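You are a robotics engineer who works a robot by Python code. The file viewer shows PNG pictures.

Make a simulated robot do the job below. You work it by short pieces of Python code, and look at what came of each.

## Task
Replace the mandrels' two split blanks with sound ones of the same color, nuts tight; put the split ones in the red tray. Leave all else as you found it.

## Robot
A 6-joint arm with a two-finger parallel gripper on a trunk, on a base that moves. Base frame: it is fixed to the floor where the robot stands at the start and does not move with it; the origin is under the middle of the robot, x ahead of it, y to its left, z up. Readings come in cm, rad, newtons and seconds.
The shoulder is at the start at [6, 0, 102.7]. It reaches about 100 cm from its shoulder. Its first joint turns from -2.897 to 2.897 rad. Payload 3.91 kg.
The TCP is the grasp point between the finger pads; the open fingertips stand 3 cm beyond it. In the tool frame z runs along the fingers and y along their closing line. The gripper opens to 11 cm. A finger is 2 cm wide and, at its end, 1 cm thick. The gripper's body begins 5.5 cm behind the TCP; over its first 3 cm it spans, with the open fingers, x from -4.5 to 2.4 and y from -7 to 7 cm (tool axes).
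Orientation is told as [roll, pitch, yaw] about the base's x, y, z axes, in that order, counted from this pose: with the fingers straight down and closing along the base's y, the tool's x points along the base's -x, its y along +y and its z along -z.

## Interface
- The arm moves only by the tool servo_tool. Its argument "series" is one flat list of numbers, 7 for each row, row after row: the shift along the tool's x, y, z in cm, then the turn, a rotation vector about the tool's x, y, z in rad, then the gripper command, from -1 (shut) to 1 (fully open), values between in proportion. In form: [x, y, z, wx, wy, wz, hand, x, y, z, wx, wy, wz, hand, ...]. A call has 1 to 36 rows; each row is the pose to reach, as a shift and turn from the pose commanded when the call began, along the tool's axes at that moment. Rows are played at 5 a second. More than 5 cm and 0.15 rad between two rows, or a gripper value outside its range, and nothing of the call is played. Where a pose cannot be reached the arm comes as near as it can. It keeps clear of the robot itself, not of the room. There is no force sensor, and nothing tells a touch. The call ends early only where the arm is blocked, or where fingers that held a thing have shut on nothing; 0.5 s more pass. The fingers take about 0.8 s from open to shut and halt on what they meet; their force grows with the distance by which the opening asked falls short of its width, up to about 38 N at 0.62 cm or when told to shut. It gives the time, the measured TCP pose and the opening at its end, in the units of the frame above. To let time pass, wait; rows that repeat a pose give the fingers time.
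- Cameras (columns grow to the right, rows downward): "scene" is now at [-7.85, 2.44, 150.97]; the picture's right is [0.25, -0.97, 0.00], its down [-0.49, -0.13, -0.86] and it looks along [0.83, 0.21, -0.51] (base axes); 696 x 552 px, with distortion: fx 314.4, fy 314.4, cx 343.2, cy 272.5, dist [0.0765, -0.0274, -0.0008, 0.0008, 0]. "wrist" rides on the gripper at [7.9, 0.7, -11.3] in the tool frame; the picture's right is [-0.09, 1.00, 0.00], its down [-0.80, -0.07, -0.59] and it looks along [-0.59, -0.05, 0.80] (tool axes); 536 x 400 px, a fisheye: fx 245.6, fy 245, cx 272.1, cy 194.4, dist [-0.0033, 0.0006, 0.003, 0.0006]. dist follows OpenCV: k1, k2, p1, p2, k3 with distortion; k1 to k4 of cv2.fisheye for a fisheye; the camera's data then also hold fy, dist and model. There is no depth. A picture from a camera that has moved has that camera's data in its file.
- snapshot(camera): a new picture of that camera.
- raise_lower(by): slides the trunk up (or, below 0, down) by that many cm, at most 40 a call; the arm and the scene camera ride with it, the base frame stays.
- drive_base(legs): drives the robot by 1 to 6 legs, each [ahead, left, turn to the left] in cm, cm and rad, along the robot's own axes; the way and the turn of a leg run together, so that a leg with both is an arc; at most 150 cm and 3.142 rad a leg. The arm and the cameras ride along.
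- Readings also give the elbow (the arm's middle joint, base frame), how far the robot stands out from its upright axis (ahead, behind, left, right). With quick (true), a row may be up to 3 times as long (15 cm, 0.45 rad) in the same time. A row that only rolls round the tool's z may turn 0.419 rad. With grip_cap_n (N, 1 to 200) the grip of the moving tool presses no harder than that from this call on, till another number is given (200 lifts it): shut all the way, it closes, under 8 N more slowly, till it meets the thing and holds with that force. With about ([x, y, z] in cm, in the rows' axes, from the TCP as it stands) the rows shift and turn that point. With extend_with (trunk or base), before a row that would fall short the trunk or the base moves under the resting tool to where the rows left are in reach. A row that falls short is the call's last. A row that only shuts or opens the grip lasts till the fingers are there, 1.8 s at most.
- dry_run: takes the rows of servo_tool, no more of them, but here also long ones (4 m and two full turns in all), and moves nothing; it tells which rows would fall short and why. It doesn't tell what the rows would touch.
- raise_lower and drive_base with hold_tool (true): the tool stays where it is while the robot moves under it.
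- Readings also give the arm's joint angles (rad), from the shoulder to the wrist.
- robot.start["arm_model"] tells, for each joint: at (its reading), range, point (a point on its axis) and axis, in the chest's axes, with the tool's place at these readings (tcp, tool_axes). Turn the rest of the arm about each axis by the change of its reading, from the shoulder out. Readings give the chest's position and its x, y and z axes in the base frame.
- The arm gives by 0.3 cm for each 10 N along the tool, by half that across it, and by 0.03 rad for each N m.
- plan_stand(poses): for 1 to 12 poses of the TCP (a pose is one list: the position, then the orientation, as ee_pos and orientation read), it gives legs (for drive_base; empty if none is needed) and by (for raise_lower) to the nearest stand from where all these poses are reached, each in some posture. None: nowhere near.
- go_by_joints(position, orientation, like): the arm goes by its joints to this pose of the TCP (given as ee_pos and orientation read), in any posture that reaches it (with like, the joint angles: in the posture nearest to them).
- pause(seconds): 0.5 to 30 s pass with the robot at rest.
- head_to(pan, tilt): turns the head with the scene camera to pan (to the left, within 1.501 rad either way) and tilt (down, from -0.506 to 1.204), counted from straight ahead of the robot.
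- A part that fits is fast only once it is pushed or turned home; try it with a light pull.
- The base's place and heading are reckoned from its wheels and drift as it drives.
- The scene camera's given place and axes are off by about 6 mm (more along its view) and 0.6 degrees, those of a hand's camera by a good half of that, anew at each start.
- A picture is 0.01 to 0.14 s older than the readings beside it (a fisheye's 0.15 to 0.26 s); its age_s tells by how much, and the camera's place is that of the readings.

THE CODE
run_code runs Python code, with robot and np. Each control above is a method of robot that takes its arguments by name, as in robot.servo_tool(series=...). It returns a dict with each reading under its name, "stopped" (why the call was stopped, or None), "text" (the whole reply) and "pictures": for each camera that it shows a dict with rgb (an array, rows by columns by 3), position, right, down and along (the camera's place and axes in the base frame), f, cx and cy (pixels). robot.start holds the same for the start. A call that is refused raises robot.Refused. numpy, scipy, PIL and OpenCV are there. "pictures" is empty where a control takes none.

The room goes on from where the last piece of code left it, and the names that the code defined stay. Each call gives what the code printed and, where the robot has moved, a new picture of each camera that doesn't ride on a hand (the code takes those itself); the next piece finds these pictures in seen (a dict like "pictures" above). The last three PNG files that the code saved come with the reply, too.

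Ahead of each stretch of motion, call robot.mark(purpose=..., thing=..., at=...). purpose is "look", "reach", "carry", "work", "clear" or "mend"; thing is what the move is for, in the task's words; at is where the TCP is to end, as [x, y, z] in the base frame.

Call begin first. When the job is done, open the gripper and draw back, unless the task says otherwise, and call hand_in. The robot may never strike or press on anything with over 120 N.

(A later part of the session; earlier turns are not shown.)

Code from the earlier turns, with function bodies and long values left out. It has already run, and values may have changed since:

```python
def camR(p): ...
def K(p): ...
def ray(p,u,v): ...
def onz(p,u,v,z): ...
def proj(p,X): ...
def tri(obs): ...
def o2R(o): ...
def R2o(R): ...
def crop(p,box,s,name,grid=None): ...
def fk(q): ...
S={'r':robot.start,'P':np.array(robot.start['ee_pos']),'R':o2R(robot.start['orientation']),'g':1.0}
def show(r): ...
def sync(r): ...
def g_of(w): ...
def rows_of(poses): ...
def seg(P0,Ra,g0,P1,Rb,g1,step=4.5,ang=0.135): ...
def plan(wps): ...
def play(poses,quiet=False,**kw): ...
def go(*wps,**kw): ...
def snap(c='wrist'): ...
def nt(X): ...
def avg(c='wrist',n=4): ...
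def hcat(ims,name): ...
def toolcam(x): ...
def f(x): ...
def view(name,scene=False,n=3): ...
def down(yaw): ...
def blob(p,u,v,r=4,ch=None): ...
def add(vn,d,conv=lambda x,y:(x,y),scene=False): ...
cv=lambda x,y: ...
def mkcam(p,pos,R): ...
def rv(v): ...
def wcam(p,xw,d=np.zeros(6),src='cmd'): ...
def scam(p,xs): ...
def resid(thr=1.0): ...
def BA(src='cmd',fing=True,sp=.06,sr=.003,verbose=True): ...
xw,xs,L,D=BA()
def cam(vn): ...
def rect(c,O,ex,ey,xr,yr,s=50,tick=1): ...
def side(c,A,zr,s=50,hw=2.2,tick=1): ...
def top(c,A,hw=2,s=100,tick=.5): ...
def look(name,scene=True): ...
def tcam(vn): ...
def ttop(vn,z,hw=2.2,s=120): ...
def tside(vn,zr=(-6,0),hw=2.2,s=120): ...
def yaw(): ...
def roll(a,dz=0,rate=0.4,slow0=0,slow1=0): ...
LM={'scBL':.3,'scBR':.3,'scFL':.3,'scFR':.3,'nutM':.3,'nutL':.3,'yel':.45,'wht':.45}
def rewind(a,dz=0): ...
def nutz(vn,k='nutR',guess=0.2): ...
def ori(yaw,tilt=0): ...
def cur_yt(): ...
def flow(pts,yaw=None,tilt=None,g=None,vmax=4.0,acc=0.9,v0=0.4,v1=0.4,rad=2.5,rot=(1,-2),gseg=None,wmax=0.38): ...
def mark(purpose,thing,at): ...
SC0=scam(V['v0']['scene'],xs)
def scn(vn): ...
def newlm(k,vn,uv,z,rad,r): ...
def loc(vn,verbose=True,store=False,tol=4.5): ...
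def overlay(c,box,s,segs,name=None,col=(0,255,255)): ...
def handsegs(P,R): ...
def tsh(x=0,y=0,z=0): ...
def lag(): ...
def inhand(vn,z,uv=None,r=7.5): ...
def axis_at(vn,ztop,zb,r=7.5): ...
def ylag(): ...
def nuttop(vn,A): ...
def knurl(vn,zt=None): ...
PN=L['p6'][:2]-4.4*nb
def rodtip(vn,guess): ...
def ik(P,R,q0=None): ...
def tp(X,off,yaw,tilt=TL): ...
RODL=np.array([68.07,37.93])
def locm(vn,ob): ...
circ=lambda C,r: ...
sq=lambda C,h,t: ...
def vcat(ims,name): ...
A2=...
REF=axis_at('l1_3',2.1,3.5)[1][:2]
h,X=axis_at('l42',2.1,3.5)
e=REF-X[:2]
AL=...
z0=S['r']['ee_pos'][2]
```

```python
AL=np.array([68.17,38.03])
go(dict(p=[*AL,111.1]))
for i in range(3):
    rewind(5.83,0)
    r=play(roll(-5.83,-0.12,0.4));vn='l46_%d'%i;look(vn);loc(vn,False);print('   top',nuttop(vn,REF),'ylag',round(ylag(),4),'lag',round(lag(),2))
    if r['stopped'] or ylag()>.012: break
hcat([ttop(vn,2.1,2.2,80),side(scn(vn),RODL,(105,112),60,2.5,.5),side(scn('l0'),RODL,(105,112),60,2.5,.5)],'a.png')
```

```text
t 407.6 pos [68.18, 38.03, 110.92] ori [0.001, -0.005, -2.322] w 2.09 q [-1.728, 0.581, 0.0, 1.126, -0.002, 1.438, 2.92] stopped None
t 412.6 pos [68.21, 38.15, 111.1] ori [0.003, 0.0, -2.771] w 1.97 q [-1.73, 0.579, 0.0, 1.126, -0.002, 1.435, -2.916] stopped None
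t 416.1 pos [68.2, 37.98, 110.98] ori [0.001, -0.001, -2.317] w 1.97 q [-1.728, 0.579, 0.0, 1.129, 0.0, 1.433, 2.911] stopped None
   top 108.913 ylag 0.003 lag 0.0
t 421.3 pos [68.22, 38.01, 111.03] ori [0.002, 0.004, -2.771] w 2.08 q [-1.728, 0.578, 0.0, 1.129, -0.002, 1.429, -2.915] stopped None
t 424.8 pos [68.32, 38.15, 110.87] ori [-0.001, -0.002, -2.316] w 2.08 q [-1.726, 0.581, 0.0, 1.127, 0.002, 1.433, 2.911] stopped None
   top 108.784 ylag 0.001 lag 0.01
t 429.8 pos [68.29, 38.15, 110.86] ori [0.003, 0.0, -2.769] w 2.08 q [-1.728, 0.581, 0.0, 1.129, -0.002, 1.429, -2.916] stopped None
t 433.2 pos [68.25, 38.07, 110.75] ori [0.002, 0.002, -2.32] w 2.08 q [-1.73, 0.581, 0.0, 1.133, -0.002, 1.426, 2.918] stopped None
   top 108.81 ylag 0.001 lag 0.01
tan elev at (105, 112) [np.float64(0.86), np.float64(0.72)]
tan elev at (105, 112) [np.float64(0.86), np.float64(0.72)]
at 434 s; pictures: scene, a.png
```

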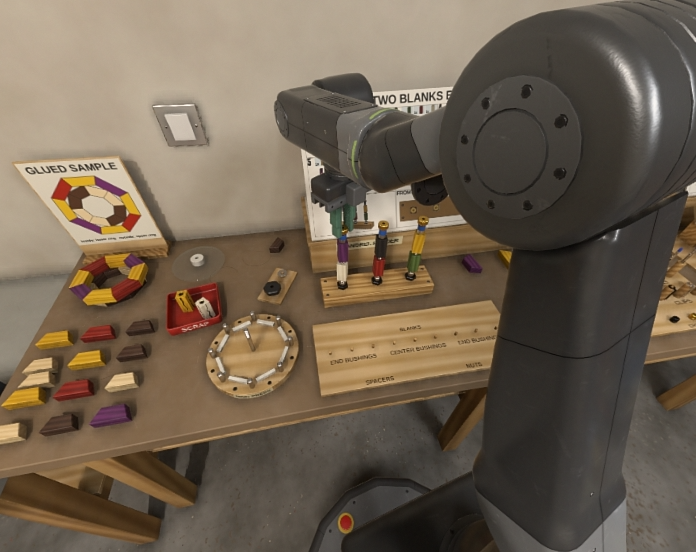

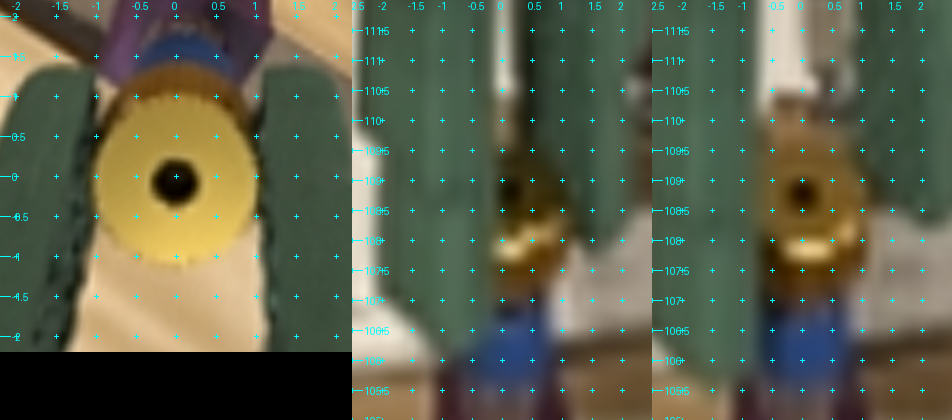

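```python
rewind(4.8,-0.04);w0_=S['r']['width'];done=0;tot=0
for a in [1.6]+[.4]*7:
    r=play(roll(-a,0,0.25),quiet=True);tot+=a;print(round(tot,1),round(ylag(),4),r['ee_pos'],r['width'],r['joint angles'][6],r['stopped'])
    if r['stopped']: break
    if done or ylag()>.008 or abs(r['width']-w0_)>.025: done+=1
    if done>=3: break
look('l47');loc('l47',False)
play(roll(-0.08,0,0.17),quiet=True);print(ylag(),S['r']['width']);look('l48');loc('l48',False)
for k in('l47','l48'):
    ns,F=knurl(k,2.12);i=np.argmax(abs(F));print(k,ns[i],round(abs(F[i]),1),[round(float(np.angle(F[n-24])),2) for n in(32,34,36)],nuttop(k,RODL))
hcat([rect(tcam(k),np.array([0,0,2.1]),np.array([0,1.,0]),np.array([1.,0,0]),(-1.1,1.1),(0,1.8),250,.5) for k in('l47','l48')],'a.png')
```

```text
t 437.9 pos [68.12, 38.14, 110.7] ori [0.004, -0.001, 2.485] w 2.01 q [-1.728, 0.583, 0.0, 1.131, -0.002, 1.428, -1.887] stopped None
1.6 0.004 [68.12, 38.12, 110.67] 2.01 -0.286 None
2.0 0.009 [68.08, 38.1, 110.66] 2.0 0.11 None
2.4 0.012 [68.04, 38.07, 110.67] 2.0 0.506 None
2.8 0.008 [68.05, 38.09, 110.68] 2.07 0.906 None
0.004001994333332071 2.06
l47 36 343.4 [2.21, 1.75, 1.31] 109.089
l48 34 383.0 [-1.66, -1.79, -1.86] 108.708
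at 443 s; pictures: scene, a.png
```

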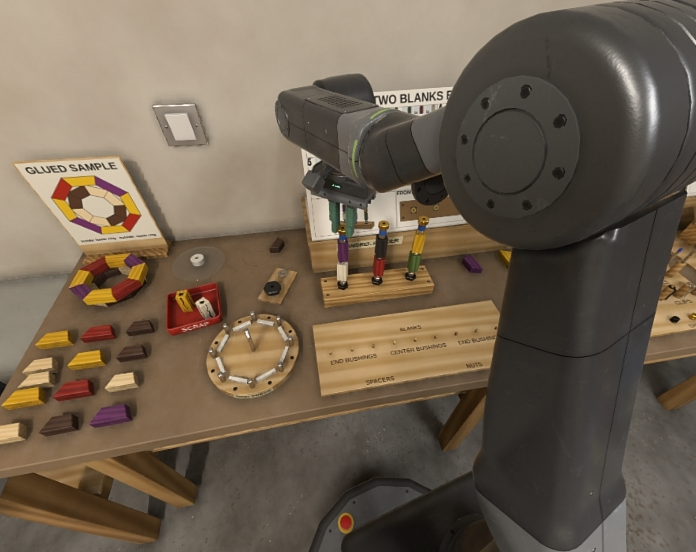

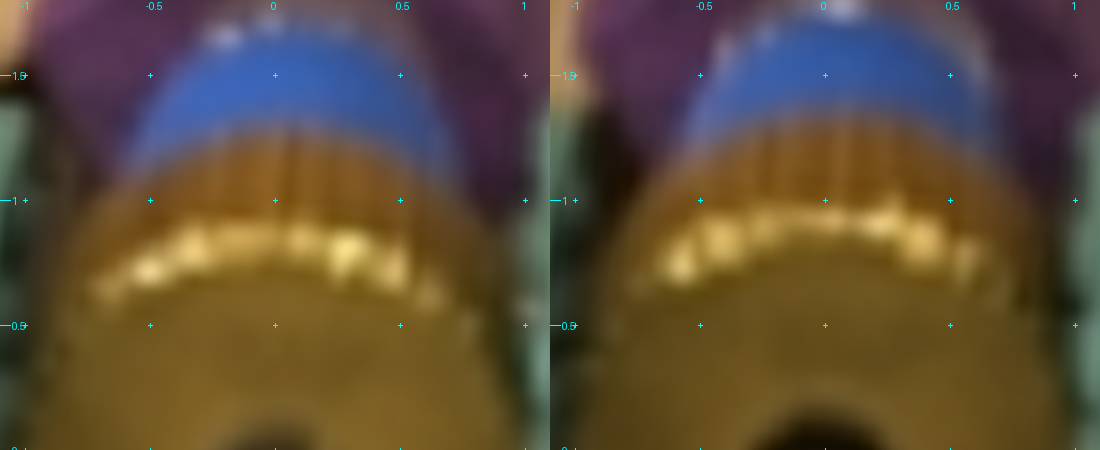

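```python
mark('clear','nut of the left mandrel',[59,18,124])
go(dict(g=g_of(4.0)))
play(flow([[*AL,116],[59,18,124]],yaw=0.26,g=1.0,rot=(1,2)));look('end');LM['nutL']=.3;loc('end',tol=6)
c=cam('end');sc=scn('end')
for k in('nutL','nutM','nutR'):
    print(k,blob(sc,*proj(sc,L[k]),2.6)-proj(sc,L[k]),blob(SC0,*proj(SC0,L[k]),2.6)-proj(SC0,L[k]))
hcat([side(s,L[k],(90,111),40) for k in('nutL','nutM','nutR') for s in(SC0,sc)],'a.png')
vcat([crop(s,(0,190,696,460),1.8,None) for s in(SC0,sc)],'b.png')
hcat([crop(c,(230,100,420,225),4,None),crop(sc,(155,270,235,345),6,None)],'c.png')
```

```text
t 444.0 pos [68.15, 38.03, 110.72] ori [0.001, -0.002, -0.4] w 4.1 q [-1.726, 0.579, 0.0, 1.134, 0.0, 1.424, 0.995] stopped None
t 446.8 pos [58.93, 17.99, 123.97] ori [0.001, -0.004, 0.264] w 10.98 q [-1.422, 0.185, 0.0, 1.286, 0.002, 1.667, 0.026] stopped None
end ['scBR', 'scFL', 'scFR', 'nutM', 'nutR'] d [ 0.003  0.     0.002 -0.053 -0.126  0.017] tcp [ 58.947  17.874 124.017] read [ 58.94  17.98 124.  ] maxres 0.15
nutL [-0.042  0.108] [-0.07   0.053]
nutM [ 0.055 -0.056] [ 0.048 -0.036]
nutR [0.041 0.396] [-0.035  0.334]
tan elev at (90, 111) [np.float64(1.16), np.float64(0.74)]
tan elev at (90, 111) [np.float64(1.16), np.float64(0.74)]
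tan elev at (90, 111) [np.float64(1.11), np.float64(0.71)]
tan elev at (90, 111) [np.float64(1.11), np.float64(0.71)]
tan elev at (90, 111) [np.float64(1.05), np.float64(0.67)]
tan elev at (90, 111) [np.float64(1.05), np.float64(0.67)]
at 447 s; pictures: scene, a.png, b.png, c.png
```

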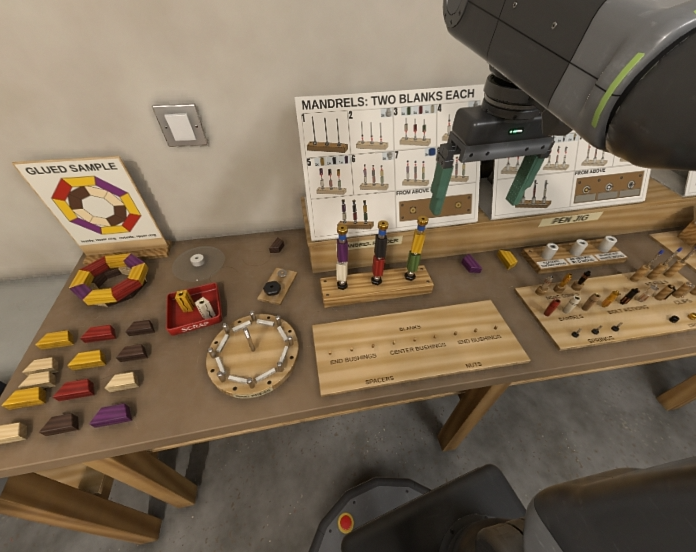

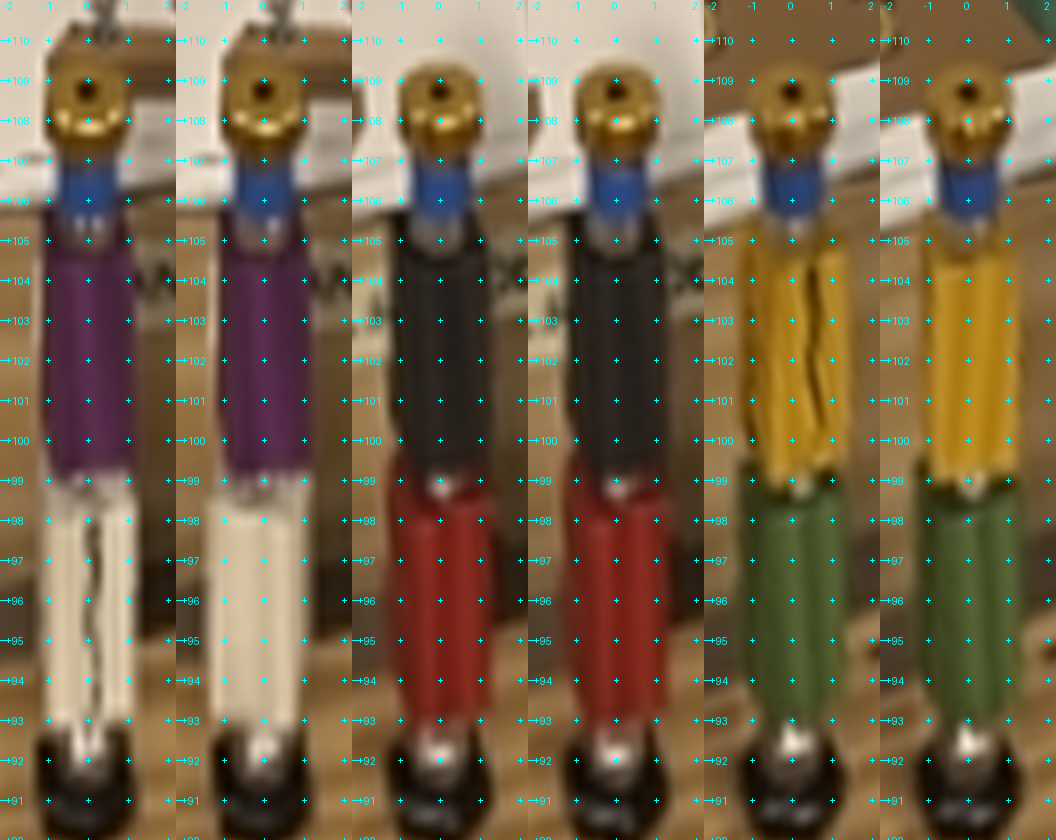

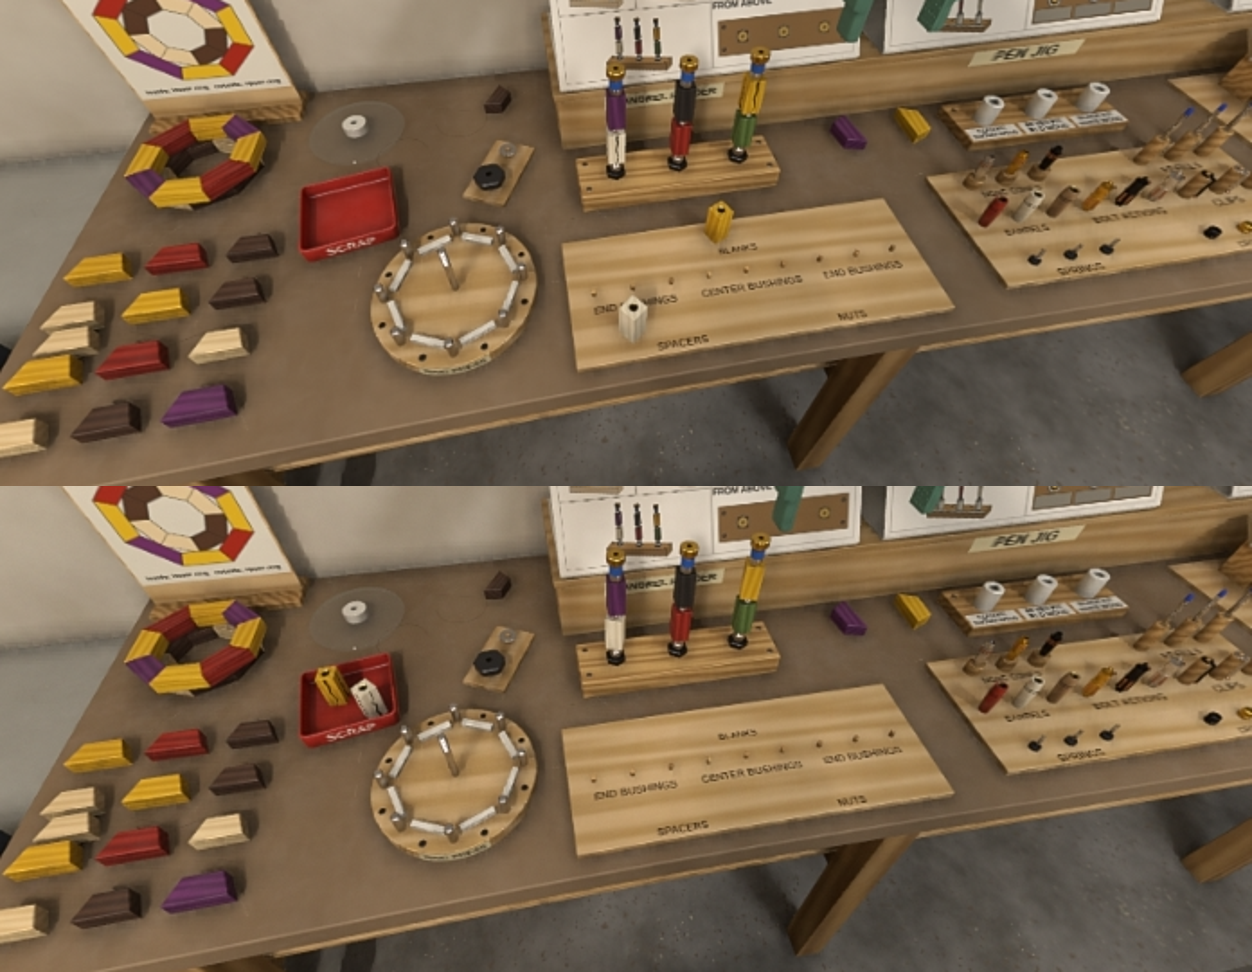

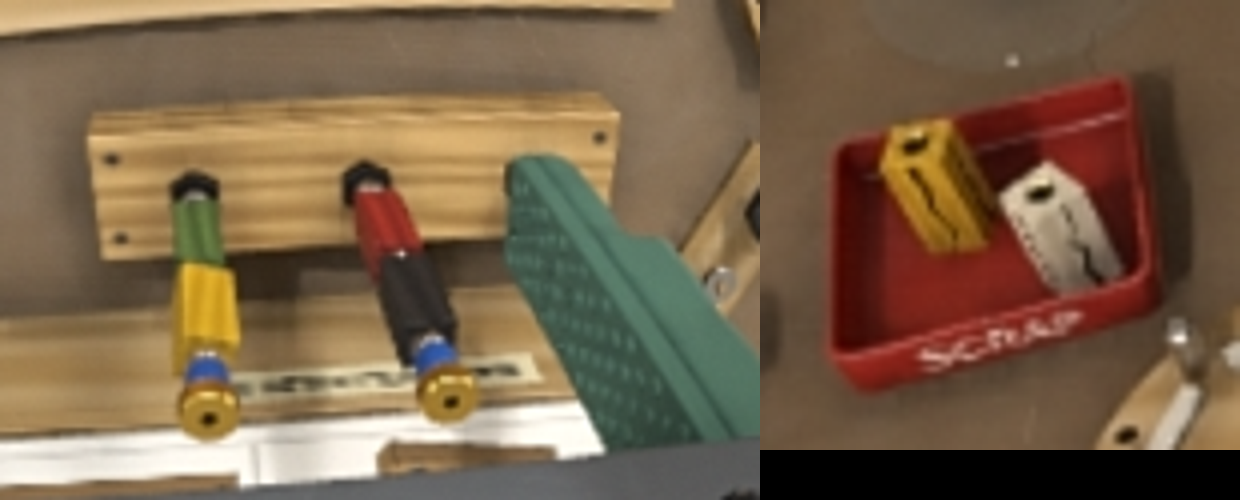

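Request:
hand_in()

```text
Handed in.
```

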